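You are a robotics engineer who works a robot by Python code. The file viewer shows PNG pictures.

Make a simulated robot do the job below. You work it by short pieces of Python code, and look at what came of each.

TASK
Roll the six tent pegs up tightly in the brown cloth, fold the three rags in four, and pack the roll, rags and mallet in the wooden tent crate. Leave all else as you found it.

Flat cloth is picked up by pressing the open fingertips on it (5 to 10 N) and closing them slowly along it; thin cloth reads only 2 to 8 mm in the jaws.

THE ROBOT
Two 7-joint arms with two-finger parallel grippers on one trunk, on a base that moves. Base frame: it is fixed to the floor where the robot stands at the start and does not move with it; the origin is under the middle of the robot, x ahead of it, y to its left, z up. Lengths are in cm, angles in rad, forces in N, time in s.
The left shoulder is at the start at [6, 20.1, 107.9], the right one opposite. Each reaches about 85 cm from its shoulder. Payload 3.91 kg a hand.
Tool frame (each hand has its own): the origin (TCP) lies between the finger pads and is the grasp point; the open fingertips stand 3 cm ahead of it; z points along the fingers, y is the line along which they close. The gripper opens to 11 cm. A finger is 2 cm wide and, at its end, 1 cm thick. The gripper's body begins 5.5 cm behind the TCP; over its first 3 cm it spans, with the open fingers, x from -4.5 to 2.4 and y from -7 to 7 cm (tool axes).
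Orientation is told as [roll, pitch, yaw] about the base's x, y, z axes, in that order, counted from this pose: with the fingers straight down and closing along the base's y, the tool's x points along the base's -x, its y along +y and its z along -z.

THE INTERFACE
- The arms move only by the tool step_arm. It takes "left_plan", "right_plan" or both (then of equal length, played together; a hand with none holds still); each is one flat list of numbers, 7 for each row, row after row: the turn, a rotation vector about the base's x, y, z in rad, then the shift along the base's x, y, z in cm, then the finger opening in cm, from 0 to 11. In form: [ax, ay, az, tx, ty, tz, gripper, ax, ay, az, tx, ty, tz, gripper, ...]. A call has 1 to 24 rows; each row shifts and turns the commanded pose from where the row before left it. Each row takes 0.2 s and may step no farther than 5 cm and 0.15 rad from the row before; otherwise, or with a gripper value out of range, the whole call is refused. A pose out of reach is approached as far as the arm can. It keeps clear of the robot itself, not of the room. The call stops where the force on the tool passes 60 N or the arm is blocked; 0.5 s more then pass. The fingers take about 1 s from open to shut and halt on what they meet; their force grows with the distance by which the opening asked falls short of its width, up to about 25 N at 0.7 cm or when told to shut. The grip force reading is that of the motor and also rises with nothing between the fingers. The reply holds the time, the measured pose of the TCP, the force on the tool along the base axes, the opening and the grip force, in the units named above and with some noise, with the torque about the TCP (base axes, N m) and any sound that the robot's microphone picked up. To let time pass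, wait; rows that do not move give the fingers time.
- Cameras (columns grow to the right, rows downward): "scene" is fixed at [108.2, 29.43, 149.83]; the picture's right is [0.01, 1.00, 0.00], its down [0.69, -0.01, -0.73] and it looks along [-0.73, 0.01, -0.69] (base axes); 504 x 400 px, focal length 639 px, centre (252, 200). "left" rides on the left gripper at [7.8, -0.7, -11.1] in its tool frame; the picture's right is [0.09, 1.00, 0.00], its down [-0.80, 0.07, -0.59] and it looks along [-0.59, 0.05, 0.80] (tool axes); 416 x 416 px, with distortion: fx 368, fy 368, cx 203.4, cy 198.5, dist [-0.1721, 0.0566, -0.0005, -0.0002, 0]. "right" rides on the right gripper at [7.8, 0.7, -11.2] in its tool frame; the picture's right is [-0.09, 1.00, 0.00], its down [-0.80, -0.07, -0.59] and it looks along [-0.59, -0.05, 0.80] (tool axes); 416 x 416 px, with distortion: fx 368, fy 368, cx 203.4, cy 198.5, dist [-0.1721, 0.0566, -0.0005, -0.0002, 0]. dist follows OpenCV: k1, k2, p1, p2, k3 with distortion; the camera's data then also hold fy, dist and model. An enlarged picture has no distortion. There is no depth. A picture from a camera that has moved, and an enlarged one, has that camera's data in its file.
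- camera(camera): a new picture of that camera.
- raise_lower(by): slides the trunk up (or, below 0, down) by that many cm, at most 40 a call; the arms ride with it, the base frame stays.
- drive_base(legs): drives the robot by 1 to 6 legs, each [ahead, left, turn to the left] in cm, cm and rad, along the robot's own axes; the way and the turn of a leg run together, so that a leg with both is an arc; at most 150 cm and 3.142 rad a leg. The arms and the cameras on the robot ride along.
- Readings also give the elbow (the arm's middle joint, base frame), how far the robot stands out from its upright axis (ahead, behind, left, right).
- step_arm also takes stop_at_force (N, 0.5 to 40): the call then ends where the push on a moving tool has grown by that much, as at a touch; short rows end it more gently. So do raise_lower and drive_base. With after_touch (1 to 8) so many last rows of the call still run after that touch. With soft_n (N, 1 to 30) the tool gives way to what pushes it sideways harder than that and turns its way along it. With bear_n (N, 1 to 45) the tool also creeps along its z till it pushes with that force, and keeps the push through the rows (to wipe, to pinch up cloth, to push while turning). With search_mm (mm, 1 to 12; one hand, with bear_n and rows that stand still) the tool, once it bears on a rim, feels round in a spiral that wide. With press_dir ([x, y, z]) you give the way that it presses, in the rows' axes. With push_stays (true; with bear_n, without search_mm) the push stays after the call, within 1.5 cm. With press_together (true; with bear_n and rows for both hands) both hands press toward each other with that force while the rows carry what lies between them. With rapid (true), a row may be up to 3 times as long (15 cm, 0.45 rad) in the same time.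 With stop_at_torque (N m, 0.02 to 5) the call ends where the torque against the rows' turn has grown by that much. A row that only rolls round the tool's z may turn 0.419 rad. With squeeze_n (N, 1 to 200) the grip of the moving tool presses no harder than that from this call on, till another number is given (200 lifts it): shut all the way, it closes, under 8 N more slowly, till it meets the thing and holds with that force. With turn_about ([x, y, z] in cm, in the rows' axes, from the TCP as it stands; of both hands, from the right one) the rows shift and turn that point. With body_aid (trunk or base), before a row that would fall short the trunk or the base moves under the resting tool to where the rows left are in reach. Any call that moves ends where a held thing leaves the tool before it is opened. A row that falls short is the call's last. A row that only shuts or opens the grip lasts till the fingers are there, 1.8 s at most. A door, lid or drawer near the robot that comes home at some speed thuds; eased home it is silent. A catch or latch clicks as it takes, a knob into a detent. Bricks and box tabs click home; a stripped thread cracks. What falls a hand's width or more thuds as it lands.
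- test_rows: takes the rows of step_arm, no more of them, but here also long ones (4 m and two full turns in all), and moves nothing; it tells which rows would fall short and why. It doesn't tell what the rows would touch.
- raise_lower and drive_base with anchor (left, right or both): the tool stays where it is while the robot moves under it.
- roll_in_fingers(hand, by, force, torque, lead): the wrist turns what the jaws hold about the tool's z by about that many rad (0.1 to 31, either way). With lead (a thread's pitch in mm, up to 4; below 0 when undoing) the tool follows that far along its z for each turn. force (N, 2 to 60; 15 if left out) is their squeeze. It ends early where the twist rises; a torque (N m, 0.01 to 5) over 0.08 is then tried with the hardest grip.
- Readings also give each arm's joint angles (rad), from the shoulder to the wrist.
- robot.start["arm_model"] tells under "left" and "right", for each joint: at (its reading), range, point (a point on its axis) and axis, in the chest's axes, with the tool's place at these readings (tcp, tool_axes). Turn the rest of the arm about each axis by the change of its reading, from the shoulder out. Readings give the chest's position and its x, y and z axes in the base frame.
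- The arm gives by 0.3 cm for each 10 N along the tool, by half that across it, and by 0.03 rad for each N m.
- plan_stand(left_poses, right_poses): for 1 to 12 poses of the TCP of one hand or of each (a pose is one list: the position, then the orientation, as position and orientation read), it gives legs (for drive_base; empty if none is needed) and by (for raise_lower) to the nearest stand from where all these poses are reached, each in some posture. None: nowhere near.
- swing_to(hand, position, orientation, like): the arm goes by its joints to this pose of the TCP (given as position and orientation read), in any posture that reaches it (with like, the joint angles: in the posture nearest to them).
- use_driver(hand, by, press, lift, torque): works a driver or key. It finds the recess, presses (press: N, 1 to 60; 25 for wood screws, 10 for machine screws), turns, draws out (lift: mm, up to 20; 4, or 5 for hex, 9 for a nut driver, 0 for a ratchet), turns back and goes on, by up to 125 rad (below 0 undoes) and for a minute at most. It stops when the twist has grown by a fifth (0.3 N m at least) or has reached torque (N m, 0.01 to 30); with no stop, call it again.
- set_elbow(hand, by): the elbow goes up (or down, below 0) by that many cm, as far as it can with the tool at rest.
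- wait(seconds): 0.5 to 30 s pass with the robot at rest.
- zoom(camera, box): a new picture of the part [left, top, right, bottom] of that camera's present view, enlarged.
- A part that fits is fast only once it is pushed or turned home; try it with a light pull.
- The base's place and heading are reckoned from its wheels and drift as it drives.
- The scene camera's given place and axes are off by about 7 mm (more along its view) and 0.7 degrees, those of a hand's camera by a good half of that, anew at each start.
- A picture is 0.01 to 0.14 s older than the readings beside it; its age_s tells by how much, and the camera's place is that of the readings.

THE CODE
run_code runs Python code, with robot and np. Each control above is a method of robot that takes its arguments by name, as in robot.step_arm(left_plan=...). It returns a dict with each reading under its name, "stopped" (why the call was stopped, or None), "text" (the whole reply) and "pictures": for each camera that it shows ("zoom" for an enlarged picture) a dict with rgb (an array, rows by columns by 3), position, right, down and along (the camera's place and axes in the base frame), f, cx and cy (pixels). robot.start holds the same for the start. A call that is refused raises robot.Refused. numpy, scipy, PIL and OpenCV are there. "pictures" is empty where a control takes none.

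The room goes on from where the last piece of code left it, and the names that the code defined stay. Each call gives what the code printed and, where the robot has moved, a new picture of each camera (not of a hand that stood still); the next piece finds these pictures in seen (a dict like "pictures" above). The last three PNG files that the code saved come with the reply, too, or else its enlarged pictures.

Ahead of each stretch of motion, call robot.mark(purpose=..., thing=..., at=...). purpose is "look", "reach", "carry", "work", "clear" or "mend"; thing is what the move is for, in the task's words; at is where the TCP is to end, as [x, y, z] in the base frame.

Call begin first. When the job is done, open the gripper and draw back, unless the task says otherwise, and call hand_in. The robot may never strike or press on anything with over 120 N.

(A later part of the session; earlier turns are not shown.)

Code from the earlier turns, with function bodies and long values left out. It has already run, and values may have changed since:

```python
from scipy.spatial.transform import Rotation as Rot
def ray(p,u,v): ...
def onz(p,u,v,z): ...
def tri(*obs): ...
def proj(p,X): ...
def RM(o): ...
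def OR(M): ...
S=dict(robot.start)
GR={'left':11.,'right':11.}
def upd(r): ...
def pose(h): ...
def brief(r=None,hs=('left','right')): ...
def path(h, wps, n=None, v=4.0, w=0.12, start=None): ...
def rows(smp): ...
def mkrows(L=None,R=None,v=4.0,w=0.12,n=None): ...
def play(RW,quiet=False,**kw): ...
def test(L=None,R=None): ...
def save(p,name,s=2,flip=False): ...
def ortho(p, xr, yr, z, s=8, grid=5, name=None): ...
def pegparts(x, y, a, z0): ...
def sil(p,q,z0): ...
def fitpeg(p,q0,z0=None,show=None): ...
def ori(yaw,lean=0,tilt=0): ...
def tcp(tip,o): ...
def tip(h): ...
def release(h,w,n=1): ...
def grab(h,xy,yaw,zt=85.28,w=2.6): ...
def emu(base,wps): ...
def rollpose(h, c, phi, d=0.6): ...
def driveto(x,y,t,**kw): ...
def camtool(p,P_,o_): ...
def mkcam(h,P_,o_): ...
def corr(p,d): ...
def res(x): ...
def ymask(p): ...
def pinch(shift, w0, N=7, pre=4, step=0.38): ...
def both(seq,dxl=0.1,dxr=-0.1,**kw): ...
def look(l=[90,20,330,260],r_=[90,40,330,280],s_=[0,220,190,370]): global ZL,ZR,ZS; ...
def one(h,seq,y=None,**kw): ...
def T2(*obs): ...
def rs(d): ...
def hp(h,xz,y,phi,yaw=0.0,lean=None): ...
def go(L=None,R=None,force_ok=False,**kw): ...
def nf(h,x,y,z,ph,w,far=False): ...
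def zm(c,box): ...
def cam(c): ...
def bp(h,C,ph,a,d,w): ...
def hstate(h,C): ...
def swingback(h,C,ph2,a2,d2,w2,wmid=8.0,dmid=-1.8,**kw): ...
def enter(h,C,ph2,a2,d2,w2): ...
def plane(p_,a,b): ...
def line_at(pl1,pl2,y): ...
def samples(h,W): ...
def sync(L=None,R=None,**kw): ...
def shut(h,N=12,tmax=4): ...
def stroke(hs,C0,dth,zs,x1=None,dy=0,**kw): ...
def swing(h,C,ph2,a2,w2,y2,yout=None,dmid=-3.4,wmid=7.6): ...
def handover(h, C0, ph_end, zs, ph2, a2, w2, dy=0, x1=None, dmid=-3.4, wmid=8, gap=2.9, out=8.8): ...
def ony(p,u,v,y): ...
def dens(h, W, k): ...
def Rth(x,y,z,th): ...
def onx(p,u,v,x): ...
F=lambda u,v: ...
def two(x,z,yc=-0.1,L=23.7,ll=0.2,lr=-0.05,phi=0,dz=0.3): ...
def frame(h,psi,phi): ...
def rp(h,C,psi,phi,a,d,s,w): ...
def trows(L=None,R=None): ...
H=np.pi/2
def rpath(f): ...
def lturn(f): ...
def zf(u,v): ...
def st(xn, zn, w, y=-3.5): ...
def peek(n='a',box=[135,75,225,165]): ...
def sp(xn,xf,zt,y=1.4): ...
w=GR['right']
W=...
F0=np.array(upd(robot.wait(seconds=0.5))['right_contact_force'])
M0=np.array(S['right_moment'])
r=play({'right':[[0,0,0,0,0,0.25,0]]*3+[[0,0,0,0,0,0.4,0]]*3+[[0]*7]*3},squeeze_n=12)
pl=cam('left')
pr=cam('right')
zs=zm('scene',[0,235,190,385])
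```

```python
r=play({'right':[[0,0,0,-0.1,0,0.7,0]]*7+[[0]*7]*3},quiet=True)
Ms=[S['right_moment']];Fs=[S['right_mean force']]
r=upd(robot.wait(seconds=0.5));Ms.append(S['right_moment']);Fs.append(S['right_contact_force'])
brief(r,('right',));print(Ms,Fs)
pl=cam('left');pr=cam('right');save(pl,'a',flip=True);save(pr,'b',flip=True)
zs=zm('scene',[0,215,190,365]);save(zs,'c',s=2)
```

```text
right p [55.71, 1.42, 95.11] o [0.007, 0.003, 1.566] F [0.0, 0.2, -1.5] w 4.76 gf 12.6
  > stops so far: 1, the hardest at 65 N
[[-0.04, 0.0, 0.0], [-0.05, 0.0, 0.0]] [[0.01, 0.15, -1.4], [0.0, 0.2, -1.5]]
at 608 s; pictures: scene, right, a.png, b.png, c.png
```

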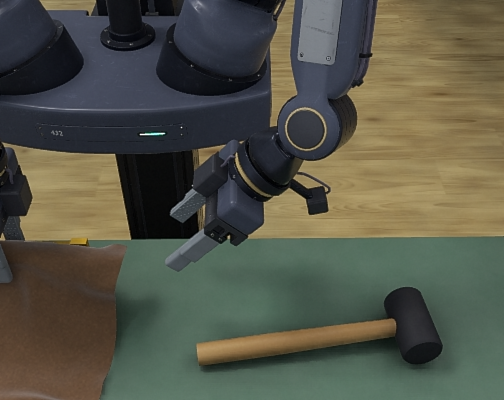

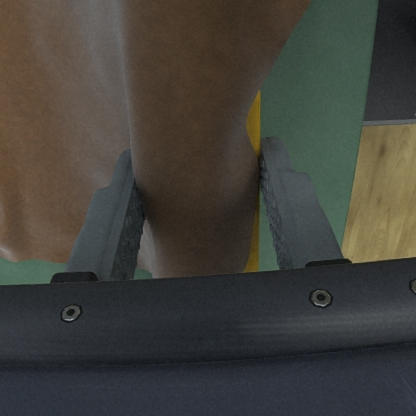

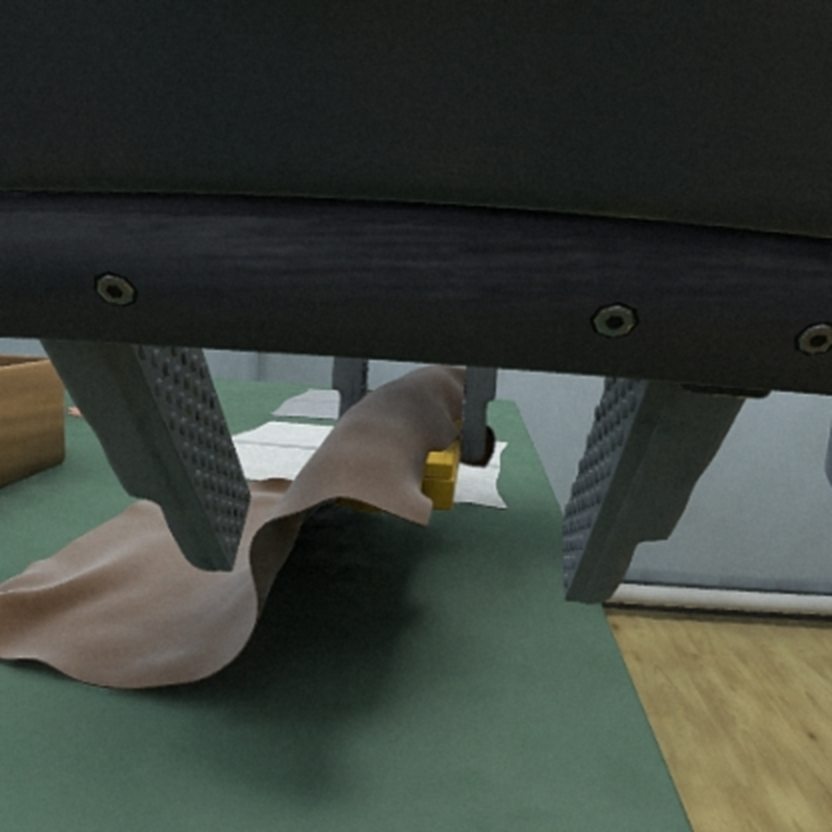

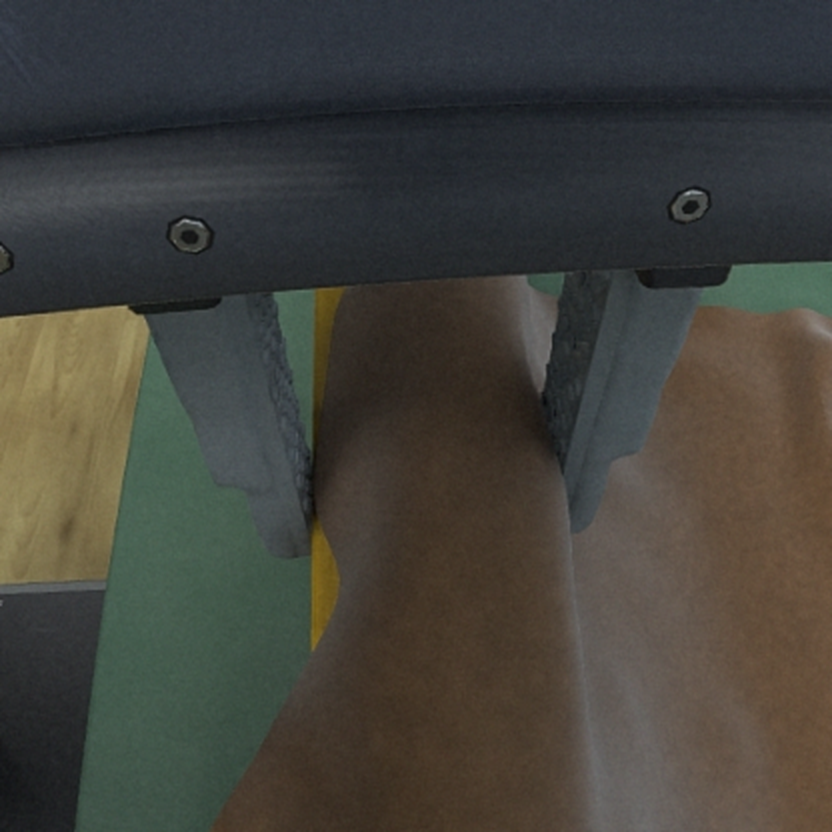

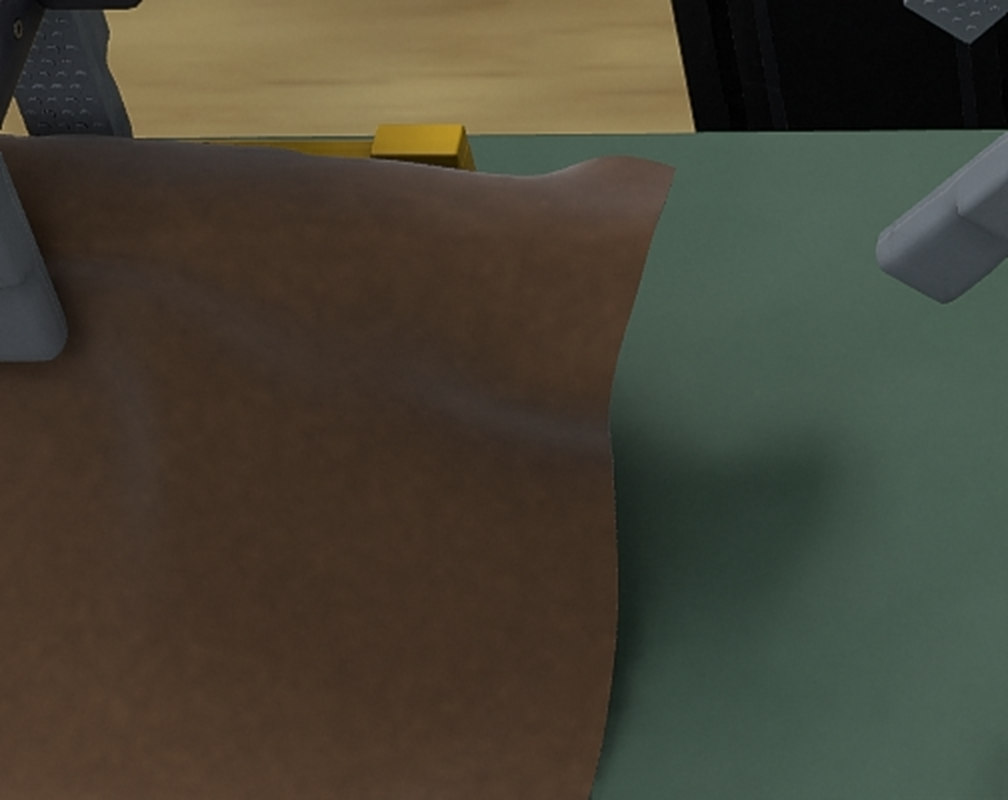

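```python
def lp(t,lean,roll,w,yaw=0):
    M=Rot.from_euler('z',yaw).as_matrix()@Rot.from_euler('x',-lean).as_matrix()@RM([0,0,-np.pi/2+roll])
    return (np.array(t,float)-3*M[:,2],OR(M),w)
def rt(t,yaw,w=0,lean=0):
    # right hand, fingertip at t; yaw pi = closing along y; lean>0: body toward -y
    M=Rot.from_euler('x',lean).as_matrix()@RM([0,0,yaw])
    return (np.array(t,float)-3*M[:,2],OR(M),w)
XC=62.5
WR=[rt((56,1,98),H+0.1),rt((57.5,-2,103),H+0.55),rt((60,-8,106),H+1.1),rt((XC,-14,106.3),np.pi)]
WL=[lp((57,25,98),0.75,0.3,7),lp((60,25,100),0.8,1.2,7.5),lp((62,24,99),0.95,2.3,8),lp((XC,23,97),1.05,np.pi,8)]
t=test(WL,WR)
if 'every row is in reach' in t['text']:
    robot.mark(purpose='work',thing='brown cloth round the tent pegs',at=[XC,-14,109.3])
    r=go(WL,WR,v=1.8,w=0.14)
    print(S['right_moment'])
    pl=cam('left');pr=cam('right');save(pl,'a',flip=True);save(pr,'b',flip=True)
```

```text
every row is in reach
left p [62.41, 25.57, 98.44] o [0.009, 1.045, 1.576] F [-0.1, -0.4, -3.1] w 7.89 gf 0.1
right p [62.44, -14.04, 109.32] o [-0.005, -0.002, -3.142] F [0.0, 0.1, -1.5] w 4.76 gf 12.1
  > left joints allow a turn about the tool's z of: [3.665, -2.618]
  > right joints allow a turn about the tool's z of: [5.76, -0.698]
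  > stops so far: 1, the hardest at 65 N
[-0.04, 0.0, 0.0]
at 614 s; pictures: scene, right, left, a.png, b.png
```

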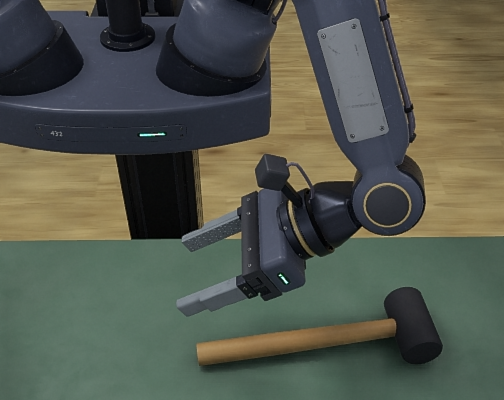

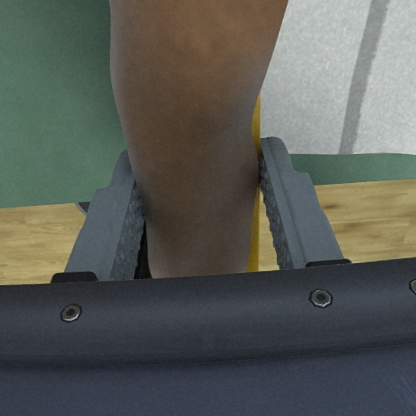

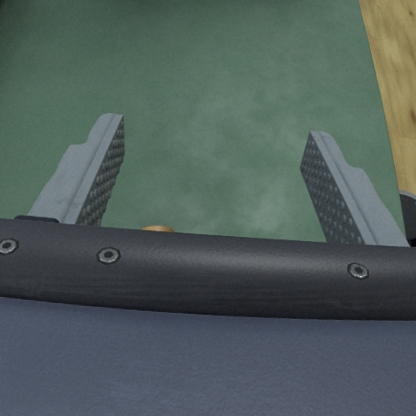

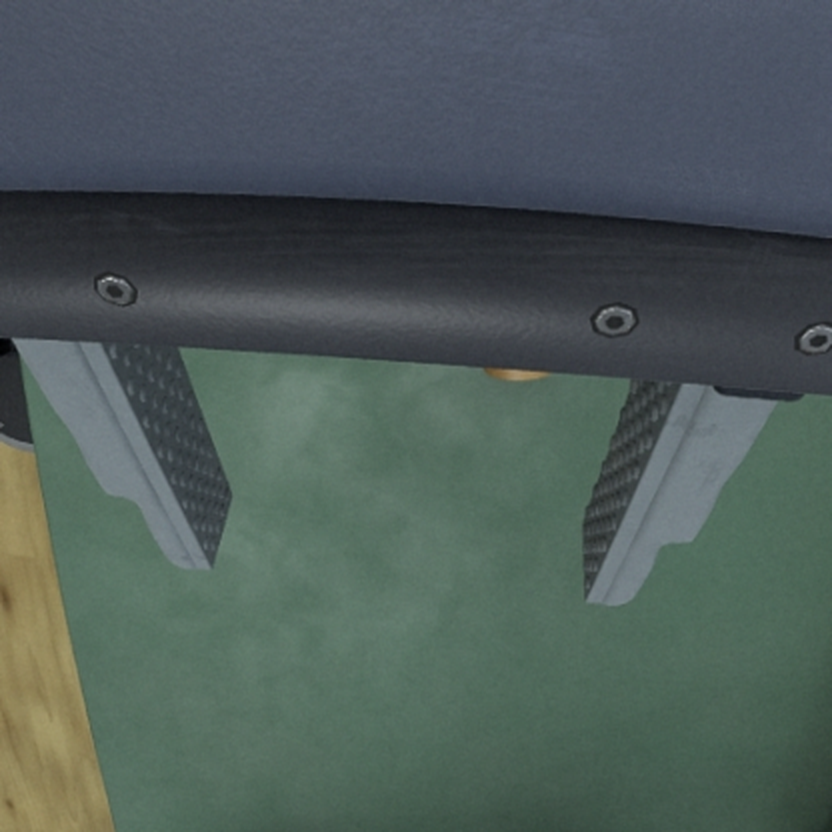

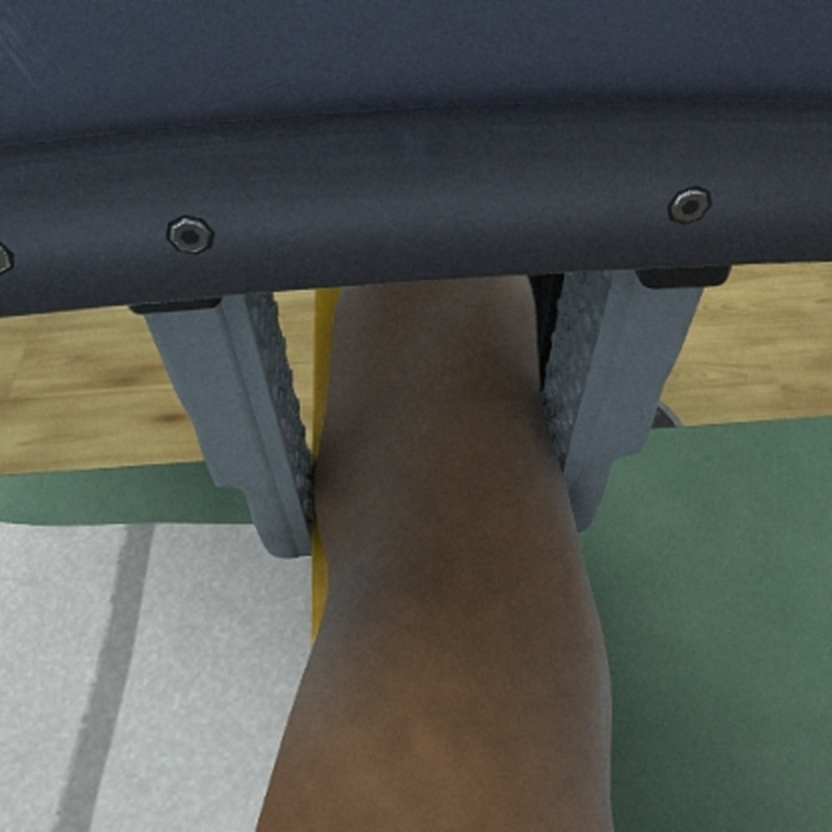

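```python
W=[rt((XC,y,z),np.pi) for y,z in[(-11,104.6),(-6,100.4),(-0.8,95.5),(3.4,91),(5.8,87.9),(7.0,86.6),(8.3,86.15)]]
robot.mark(purpose='work',thing='brown cloth round the tent pegs',at=[XC,8.3,88.4])
r=go(R=W,v=1.6)
pl=cam('left');pr=cam('right');save(pl,'a');save(pr,'b',flip=True)
zs=zm('scene',[0,235,208,400]);save(zs,'c',s=2)
```

```text
right p [62.48, 8.36, 89.15] o [0.002, 0.002, -3.142] F [0.0, 0.1, -1.4] w 4.76 gf 12.0
  > right joints allow a turn about the tool's z of: [4.887, -1.047]
  > stops so far: 1, the hardest at 65 N
at 619 s; pictures: scene, right, a.png, b.png, c.png
```

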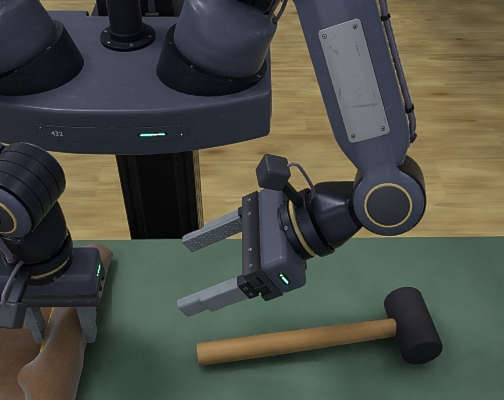

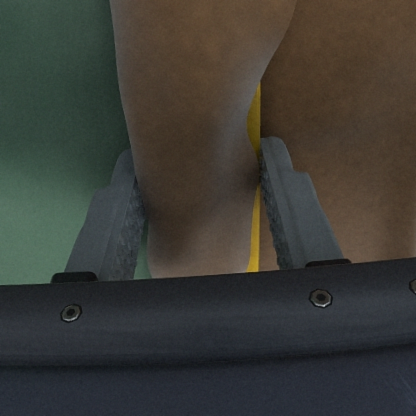

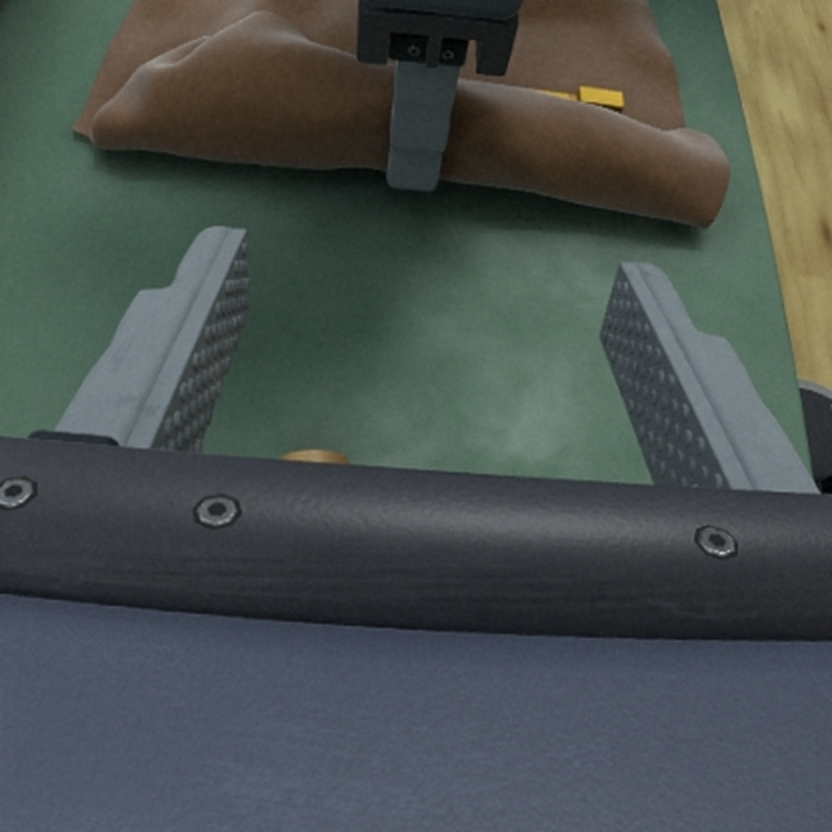

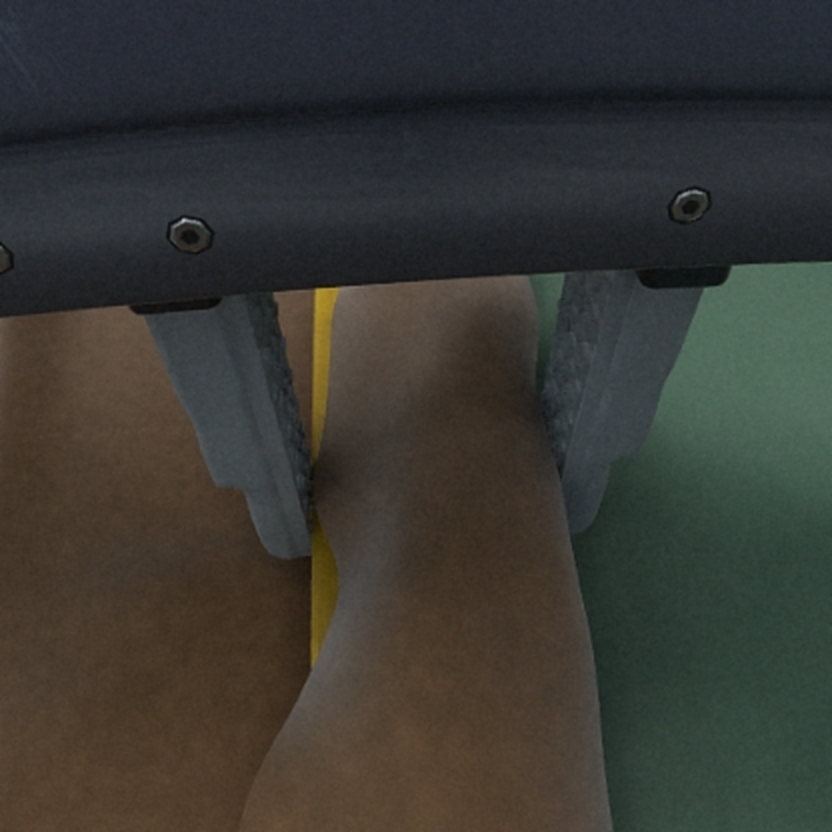

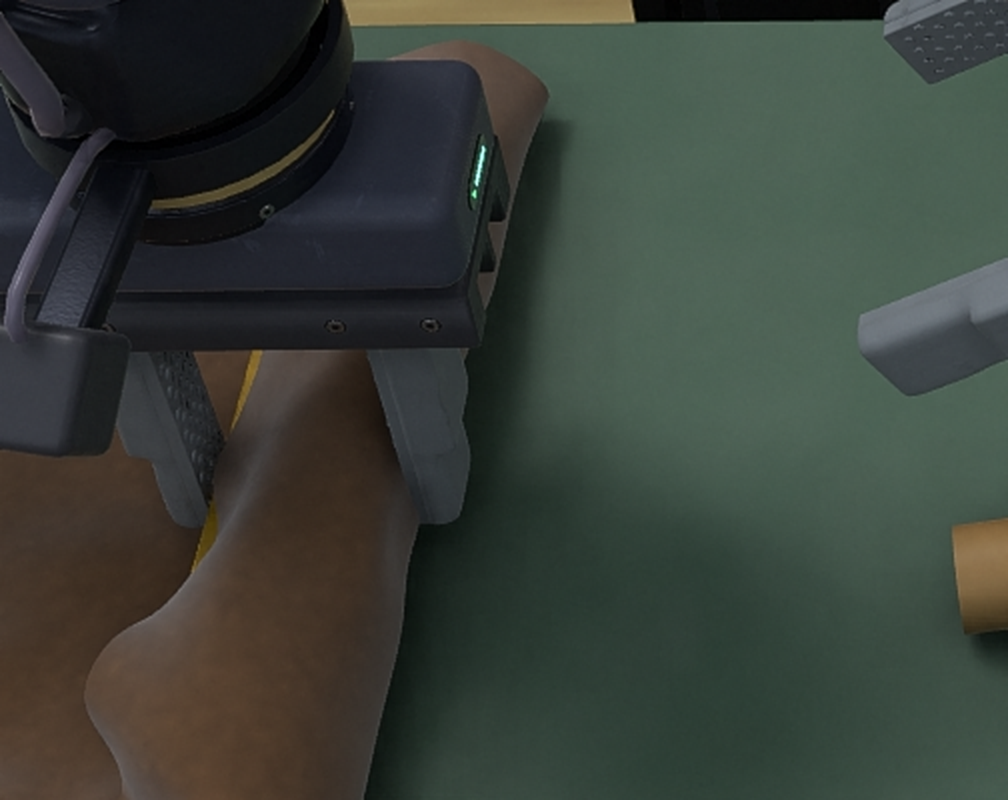

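```python
r=play({'right':dens('right',[rt((XC,8.7,85.8),np.pi),rt((XC,8.8,85.3),np.pi)],3)},stop_at_force=3.5)
print(tip('right'))
r=play({'right':[[0,0,0,0,0,0.05,5.2],[0,0,0,0,0,0.1,5.6],[0,0,0,0,0,0.1,6.0],[0,0,0,0,0,0.1,6.5],[0,0,0,0,0,0,6.5],[0,0,0,0,0,0,6.5]]})
pl=cam('left');pr=cam('right');save(pl,'a');save(pr,'b',flip=True)
zs=zm('scene',[0,235,208,400]);save(zs,'c',s=2)
```

```text
right p [62.51, 8.81, 88.32] o [0.002, 0.0, -3.142] F [0.1, 0.1, 0.1] w 4.76 gf 13.0
  > right joints allow a turn about the tool's z of: [4.887, -1.047]
  > stops so far: 1, the hardest at 65 N
[62.51   8.804 85.32 ]
right p [62.6, 8.74, 88.63] o [0.004, -0.002, -3.142] F [0.2, -0.1, 1.0] w 6.47 gf 0.2
  > right joints allow a turn about the tool's z of: [4.887, -1.047]
  > stops so far: 1, the hardest at 65 N
at 622 s; pictures: scene, right, a.png, b.png, c.png
```

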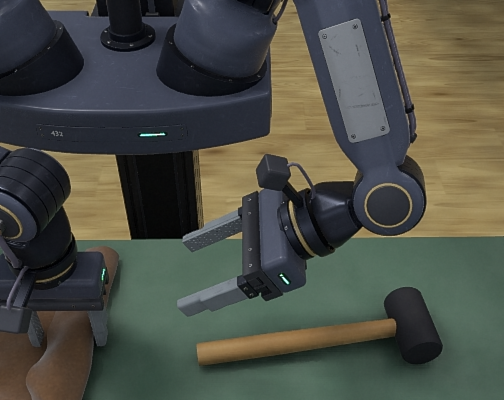

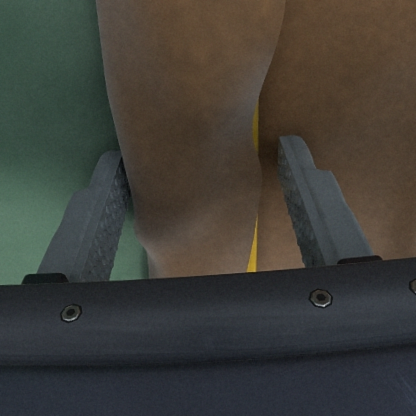

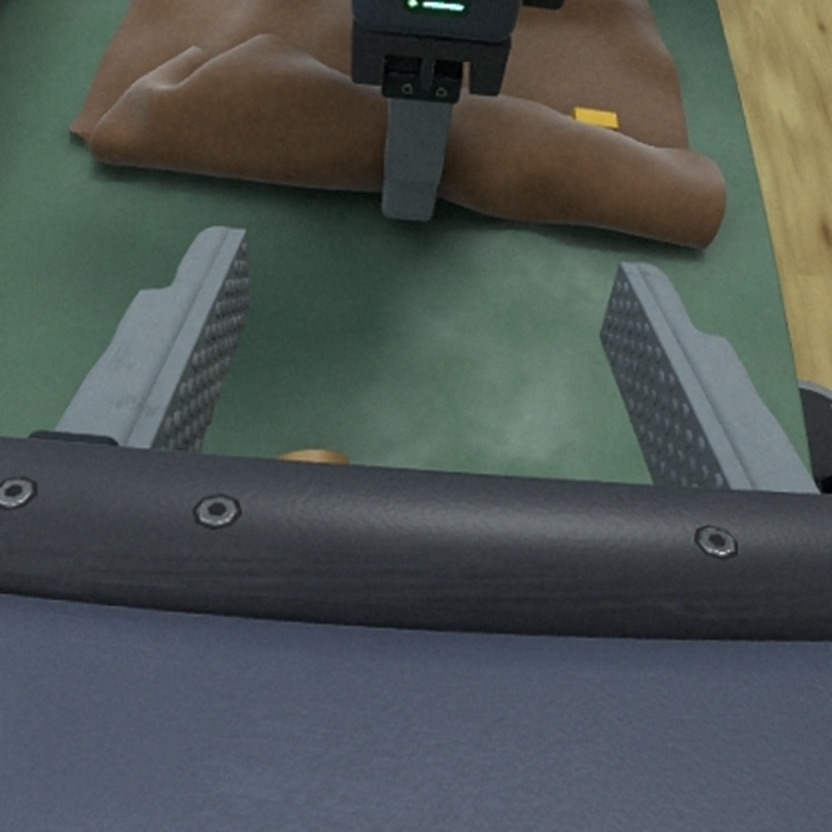

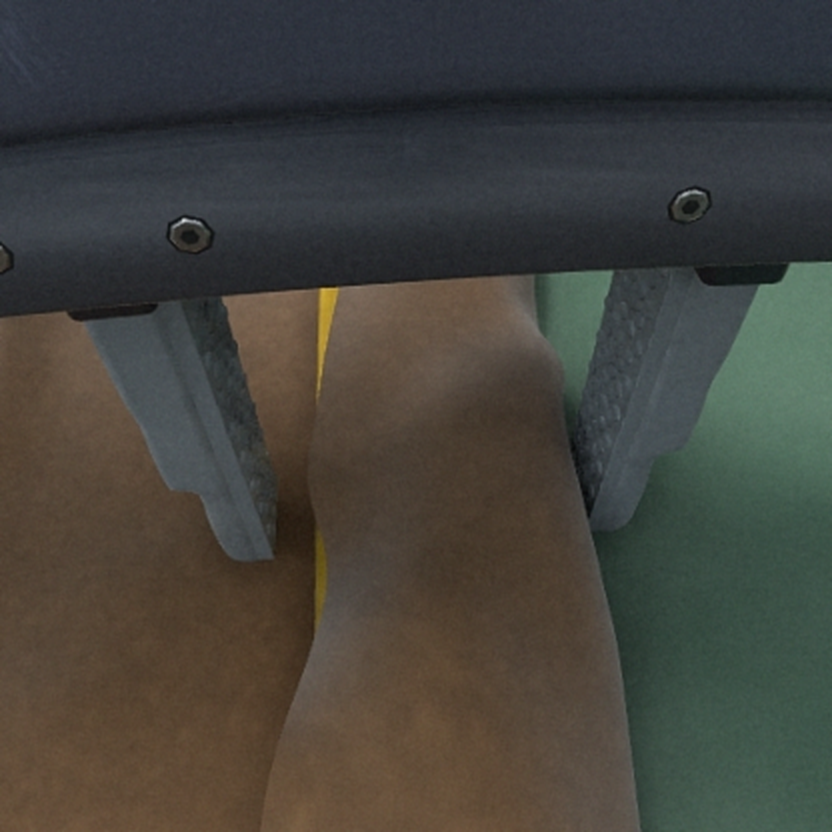

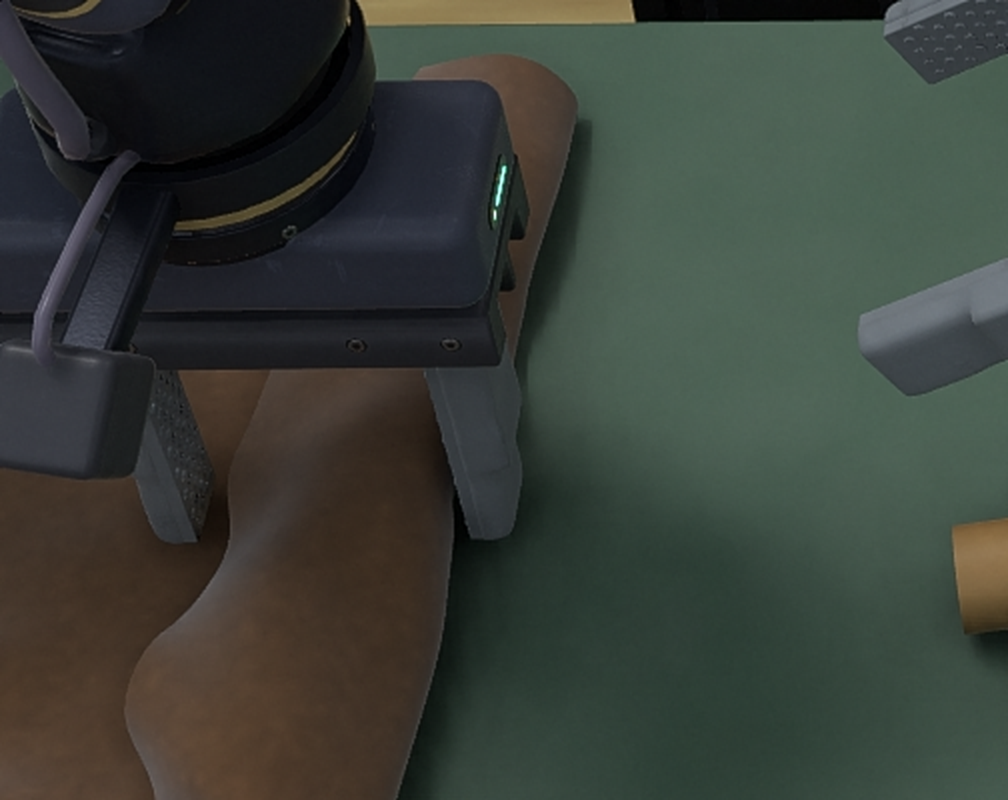

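```python
robot.mark(purpose='clear',thing='brown cloth',at=[66,-3,101])
r=go(R=[rt((62.6,9.2,85.9),np.pi,8.2),rt((62.6,9.2,90),np.pi,8.2),rt((68,-2,99),np.pi,5)],v=2.2,squeeze_n=200)
pl=cam('left');pr=cam('right');save(pl,'a');
ortho(pr,(44,82),(-16,18),85.2,s=22,grid=2,name='b')
zs=zm('scene',[0,235,208,400]);save(zs,'c',s=2)
```

```text
right p [67.95, -1.98, 101.96] o [-0.005, 0.0, -3.14] F [0.2, 0.2, 0.0] w 4.96 gf 0.1
  > right joints allow a turn about the tool's z of: [6.283, -0.698]
  > stops so far: 1, the hardest at 65 N
at 626 s; pictures: scene, right, a.png, b.png, c.png
```

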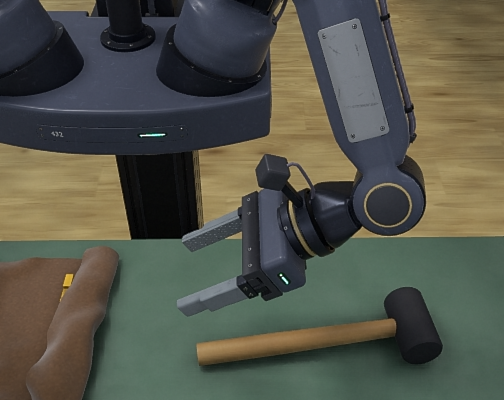

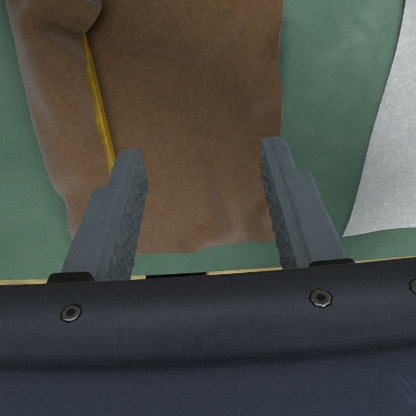

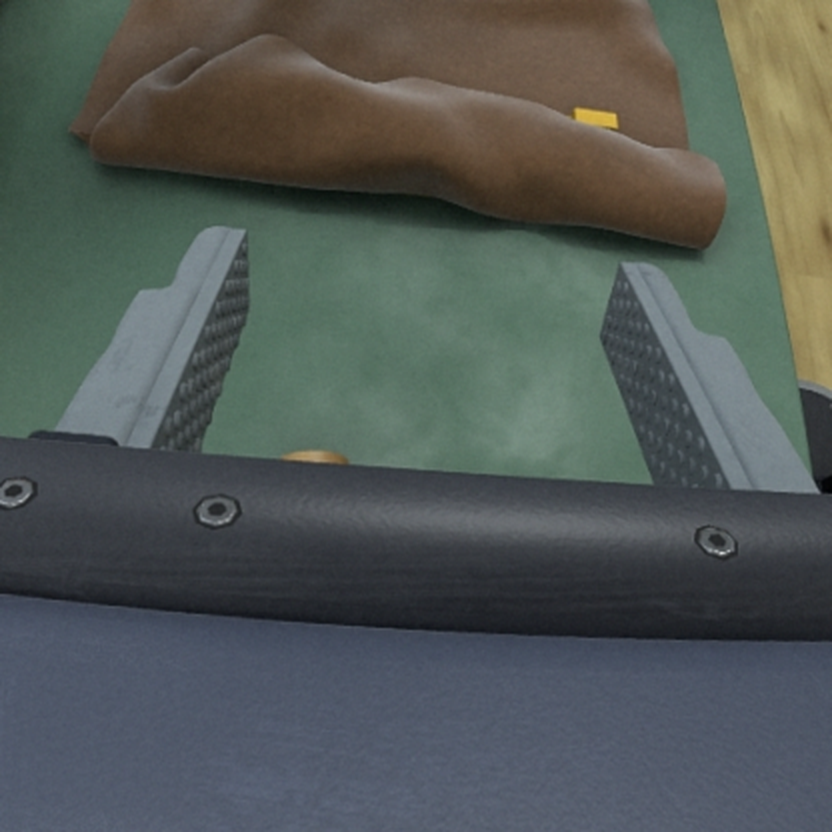

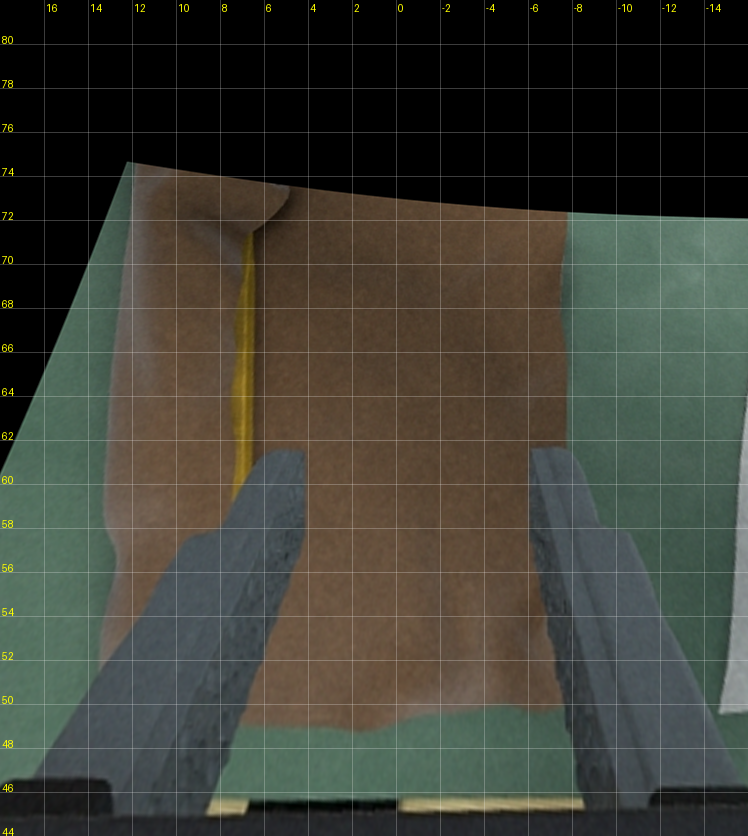

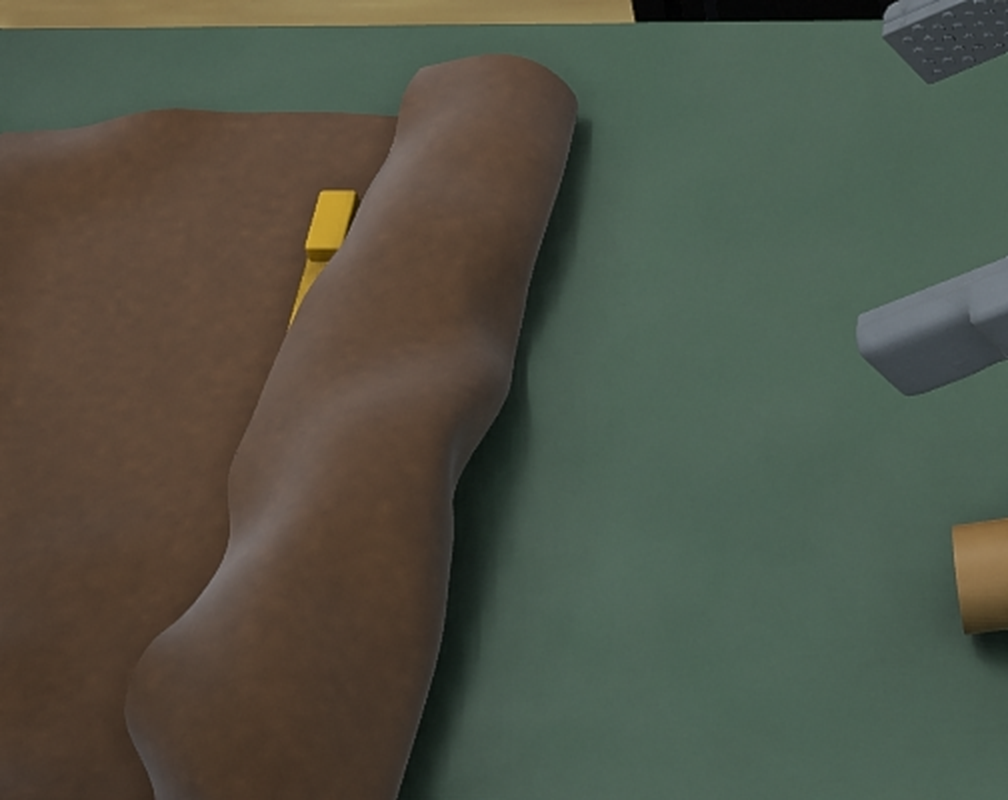

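```python
print('far side edge',[onz(pl,u/2,v/2,85.2).round(1) for u,v in[(72,131),(100,70),(130,2)]])
print('near side edge',[onz(pl,u/2,v/2,85.2).round(1) for u,v in[(688,148),(676,70),(648,5)]])
print('F bulge',[onz(pl,u/2,v/2,86.0).round(1) for u,v in[(100,163),(250,180),(420,194),(520,222),(700,247)]])
def hx(h,t,lean,w):
    # closing along x; lean>0: fingers point toward -y
    M=Rot.from_euler('x',-lean).as_matrix()@RM([0,0,-H if h=='left' else H])
    return (np.array(t,float)-3*M[:,2],OR(M),w)
arc=[(-7,85.3,0),(-4.5,90,0),(0,94.5,.1),(5.5,96,.25),(11,94,.45),(13.8,89.5,.55),(14,86.5,.55)]
for xl,xr in[(73,53),(53,73)]:
    WL=[lp((xl,12,100),0.6,np.pi/2,4),hx('left',(xl,-4,95),0,4)]+[hx('left',(xl,y,z),l,0) for y,z,l in arc]
    WR=[rt((xr,-8,99),2.3,4),hx('right',(xr,-7,95),0,4)]+[hx('right',(xr,y,z),l,0) for y,z,l in arc]
    print(xl,xr,trows(WL,WR))
```

```text
far side edge [array([78. ,  9. , 85.2]), array([77.7,  5. , 85.2]), array([77.5, -0. , 85.2])]
near side edge [array([49.3,  6.7, 85.2]), array([49.1,  1.3, 85.2]), array([50. , -3.7, 85.2])]
F bulge [array([75.9, 11.4, 86. ]), array([69.3, 11.8, 86. ]), array([62.1, 11.9, 86. ]), array([57.9, 12.8, 86. ]), array([49.9, 13.1, 86. ])]
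73 53 every row is in reach
53 73 every row is in reach
at 626 s; pictures: scene
```

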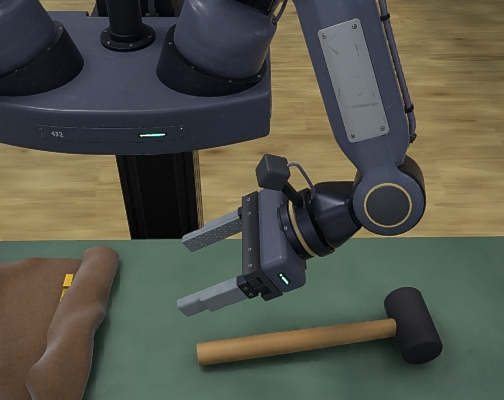

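```python
robot.mark(purpose='reach',thing='brown cloth (tail corners)',at=[74.2,-7,93])
WL=[lp((57,14,99),0.6,np.pi*0.6,5),lp((53,2,96),0.2,np.pi*0.2,4),hx('left',(52.7,-7,90.5),0,3.8)]
WR=[rt((72,-5,97),2.5,4.2),rt((74.2,-7,94),1.9,3.8),hx('right',(74.3,-7,90.5),0,3.8)]
t=test(WL,WR)
if 'every row is in reach' in t['text']:
    r=go(WL,WR,v=3.5,w=0.14)
    pl=cam('left');pr=cam('right')
    ortho(pl,(45,61),(-14,2),85.2,s=40,grid=1,name='a');ortho(pr,(67,83),(-14,2),85.2,s=40,grid=1,name='b')
```

```text
every row is in reach
left p [52.7, -7.09, 93.38] o [-0.004, 0.007, -1.574] F [0.5, 0.3, 0.4] w 3.83 gf 0.1
right p [74.28, -7.16, 93.37] o [0.003, 0.002, 1.573] F [0.0, -0.1, 0.3] w 3.77 gf 0.1
  > left joints allow a turn about the tool's z of: [2.967, -4.189]
  > right joints allow a turn about the tool's z of: [4.014, -2.094]
  > stops so far: 1, the hardest at 65 N
at 631 s; pictures: scene, right, left, a.png, b.png
```

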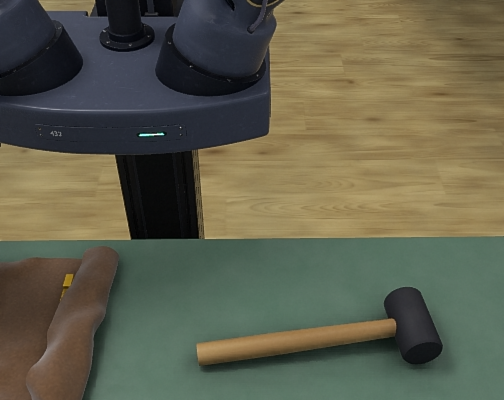

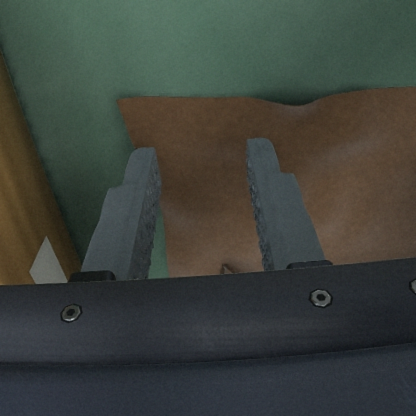

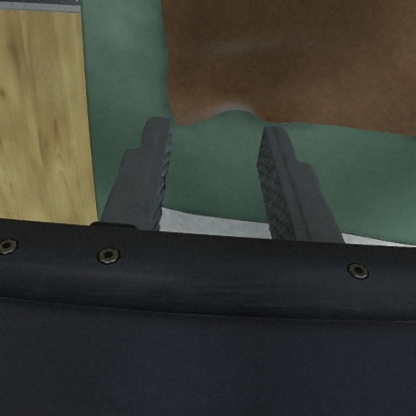

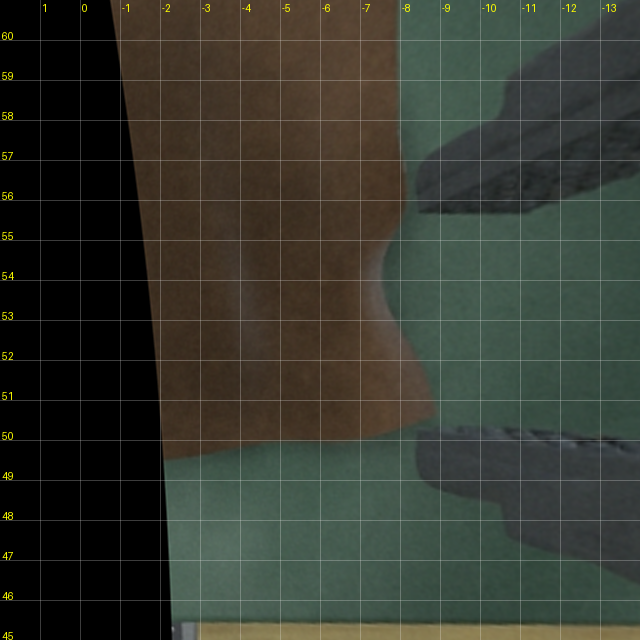

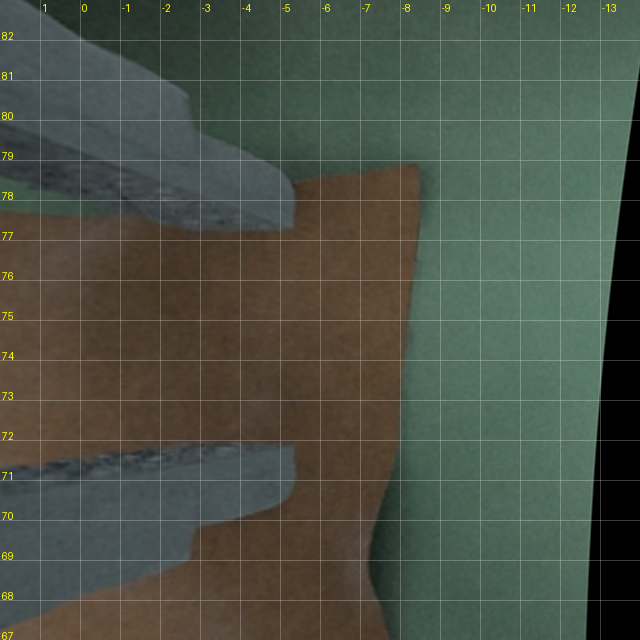

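```python
r=go([hx('left',(53.1,-7.3,85.9),0,3.8)],[hx('right',(75.6,-7.3,85.9),0,3.8)],v=2,quiet=True)
r=go([hx('left',(53.1,-7.3,85.2),0,3.8)],[hx('right',(75.6,-7.3,85.2),0,3.8)],v=0.4,stop_at_force=3,quiet=True)
robot.mark(purpose='work',thing='brown cloth (second turn)',at=[74,-7.3,88.2])
r=pinch({'left':(1.6,0),'right':(-1.6,0)},3.8,N=6,pre=2)
r=play({'left':[[0]*7],'right':[[0]*7]},squeeze_n=20)
pl=cam('left');pr=cam('right');save(pl,'a');save(pr,'b',flip=True)
```

```text
left p [54.64, -7.34, 88.11] o [0.0, 0.0, -1.567] F [-1.2, -0.1, 7.8] w 0.23 gf 13.3
right p [74.11, -7.25, 88.11] o [-0.005, -0.007, 1.571] F [1.6, -0.1, 5.6] w 0.2 gf 19.8
  > left joints allow a turn about the tool's z of: [2.793, -3.665]
  > right joints allow a turn about the tool's z of: [4.014, -2.094]
  > stops so far: 1, the hardest at 65 N
left p [54.7, -7.35, 88.11] o [0.0, 0.0, -1.567] F [-0.5, -0.4, 6.9] w 0.2 gf 24.8
right p [74.11, -7.25, 88.11] o [-0.005, -0.007, 1.571] F [1.4, 0.1, 6.5] w 0.2 gf 19.9
  > left joints allow a turn about the tool's z of: [2.793, -3.665]
  > right joints allow a turn about the tool's z of: [4.014, -2.094]
  > stops so far: 1, the hardest at 65 N
at 638 s; pictures: scene, right, left, a.png, b.png
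```

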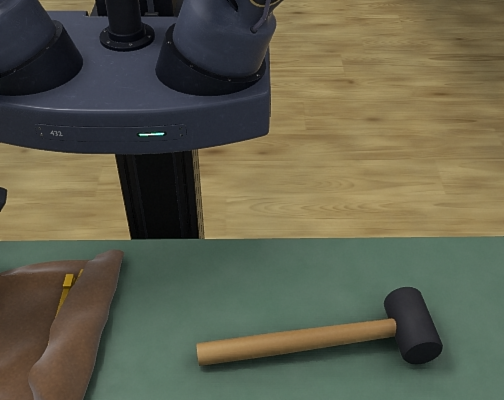

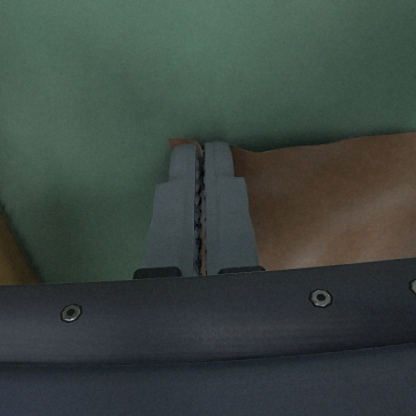

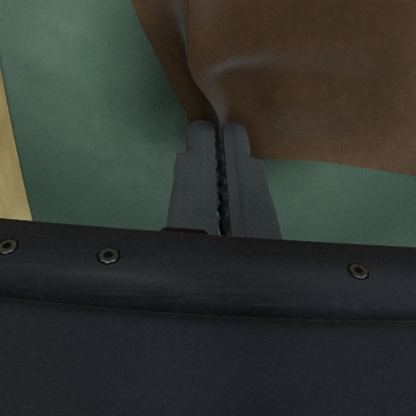

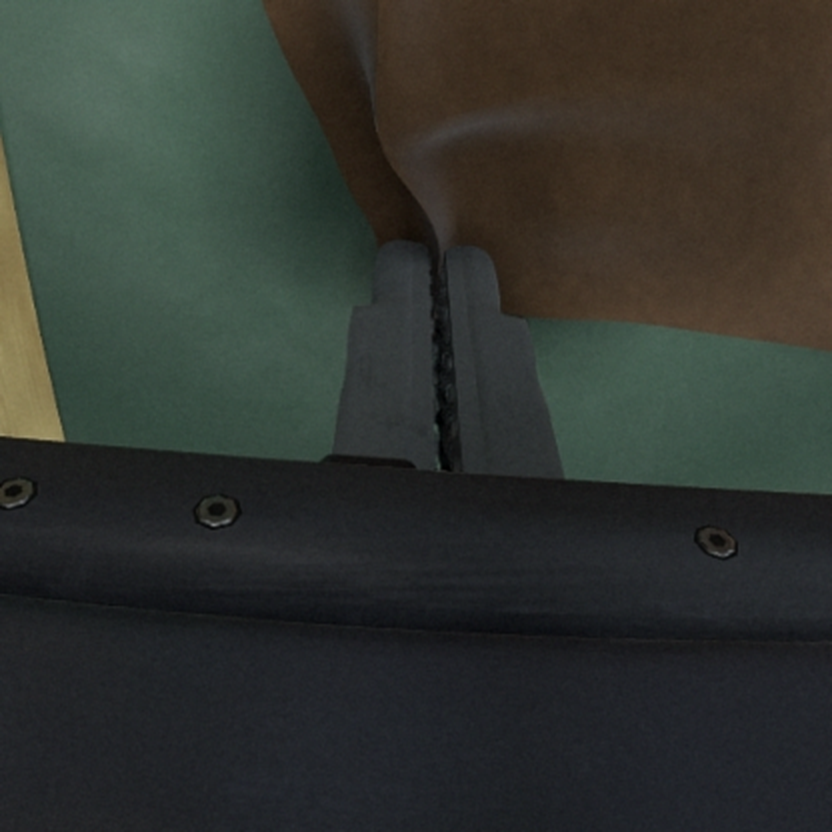

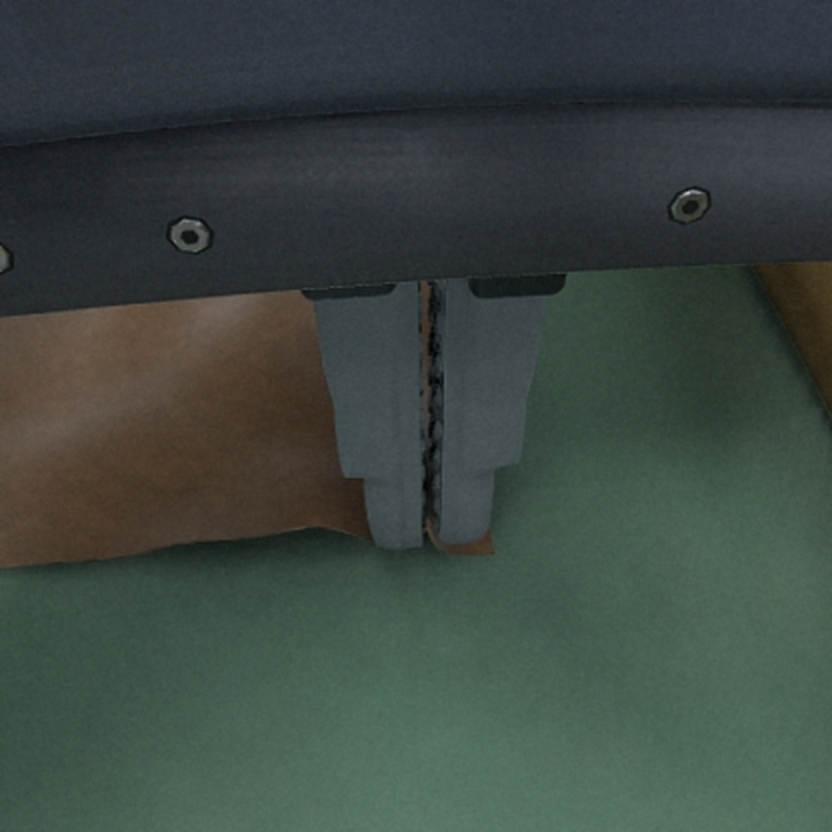

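```python
arc=[(-6.2,88,0),(-3,92.2,0.03),(1,95,.15),(6,96,.3),(10.3,94.3,.5),(12.8,91,.65)]
XL,XR=54.5,74.2
robot.mark(purpose='work',thing='brown cloth (second turn)',at=[XR,14.6,93.4])
r=go([hx('left',(XL,y,z),l,0) for y,z,l in arc],[hx('right',(XR,y,z),l,0) for y,z,l in arc],v=1.5)
pl=cam('left');pr=cam('right');save(pl,'a',flip=True);save(pr,'b')
zs=zm('scene',[0,235,208,400]);save(zs,'c',s=2)
```

```text
left p [54.56, 14.75, 93.15] o [-0.002, -0.651, -1.569] F [-0.2, 0.1, -1.8] w 0.2 gf 25.2
right p [74.11, 14.57, 93.18] o [-0.009, 0.656, 1.569] F [0.5, -0.3, -0.1] w 0.2 gf 20.1
  > left joints allow a turn about the tool's z of: [2.269, -2.793]
  > right joints allow a turn about the tool's z of: [3.84, -2.094]
  > stops so far: 1, the hardest at 65 N
at 643 s; pictures: scene, right, left, a.png, b.png, c.png
```

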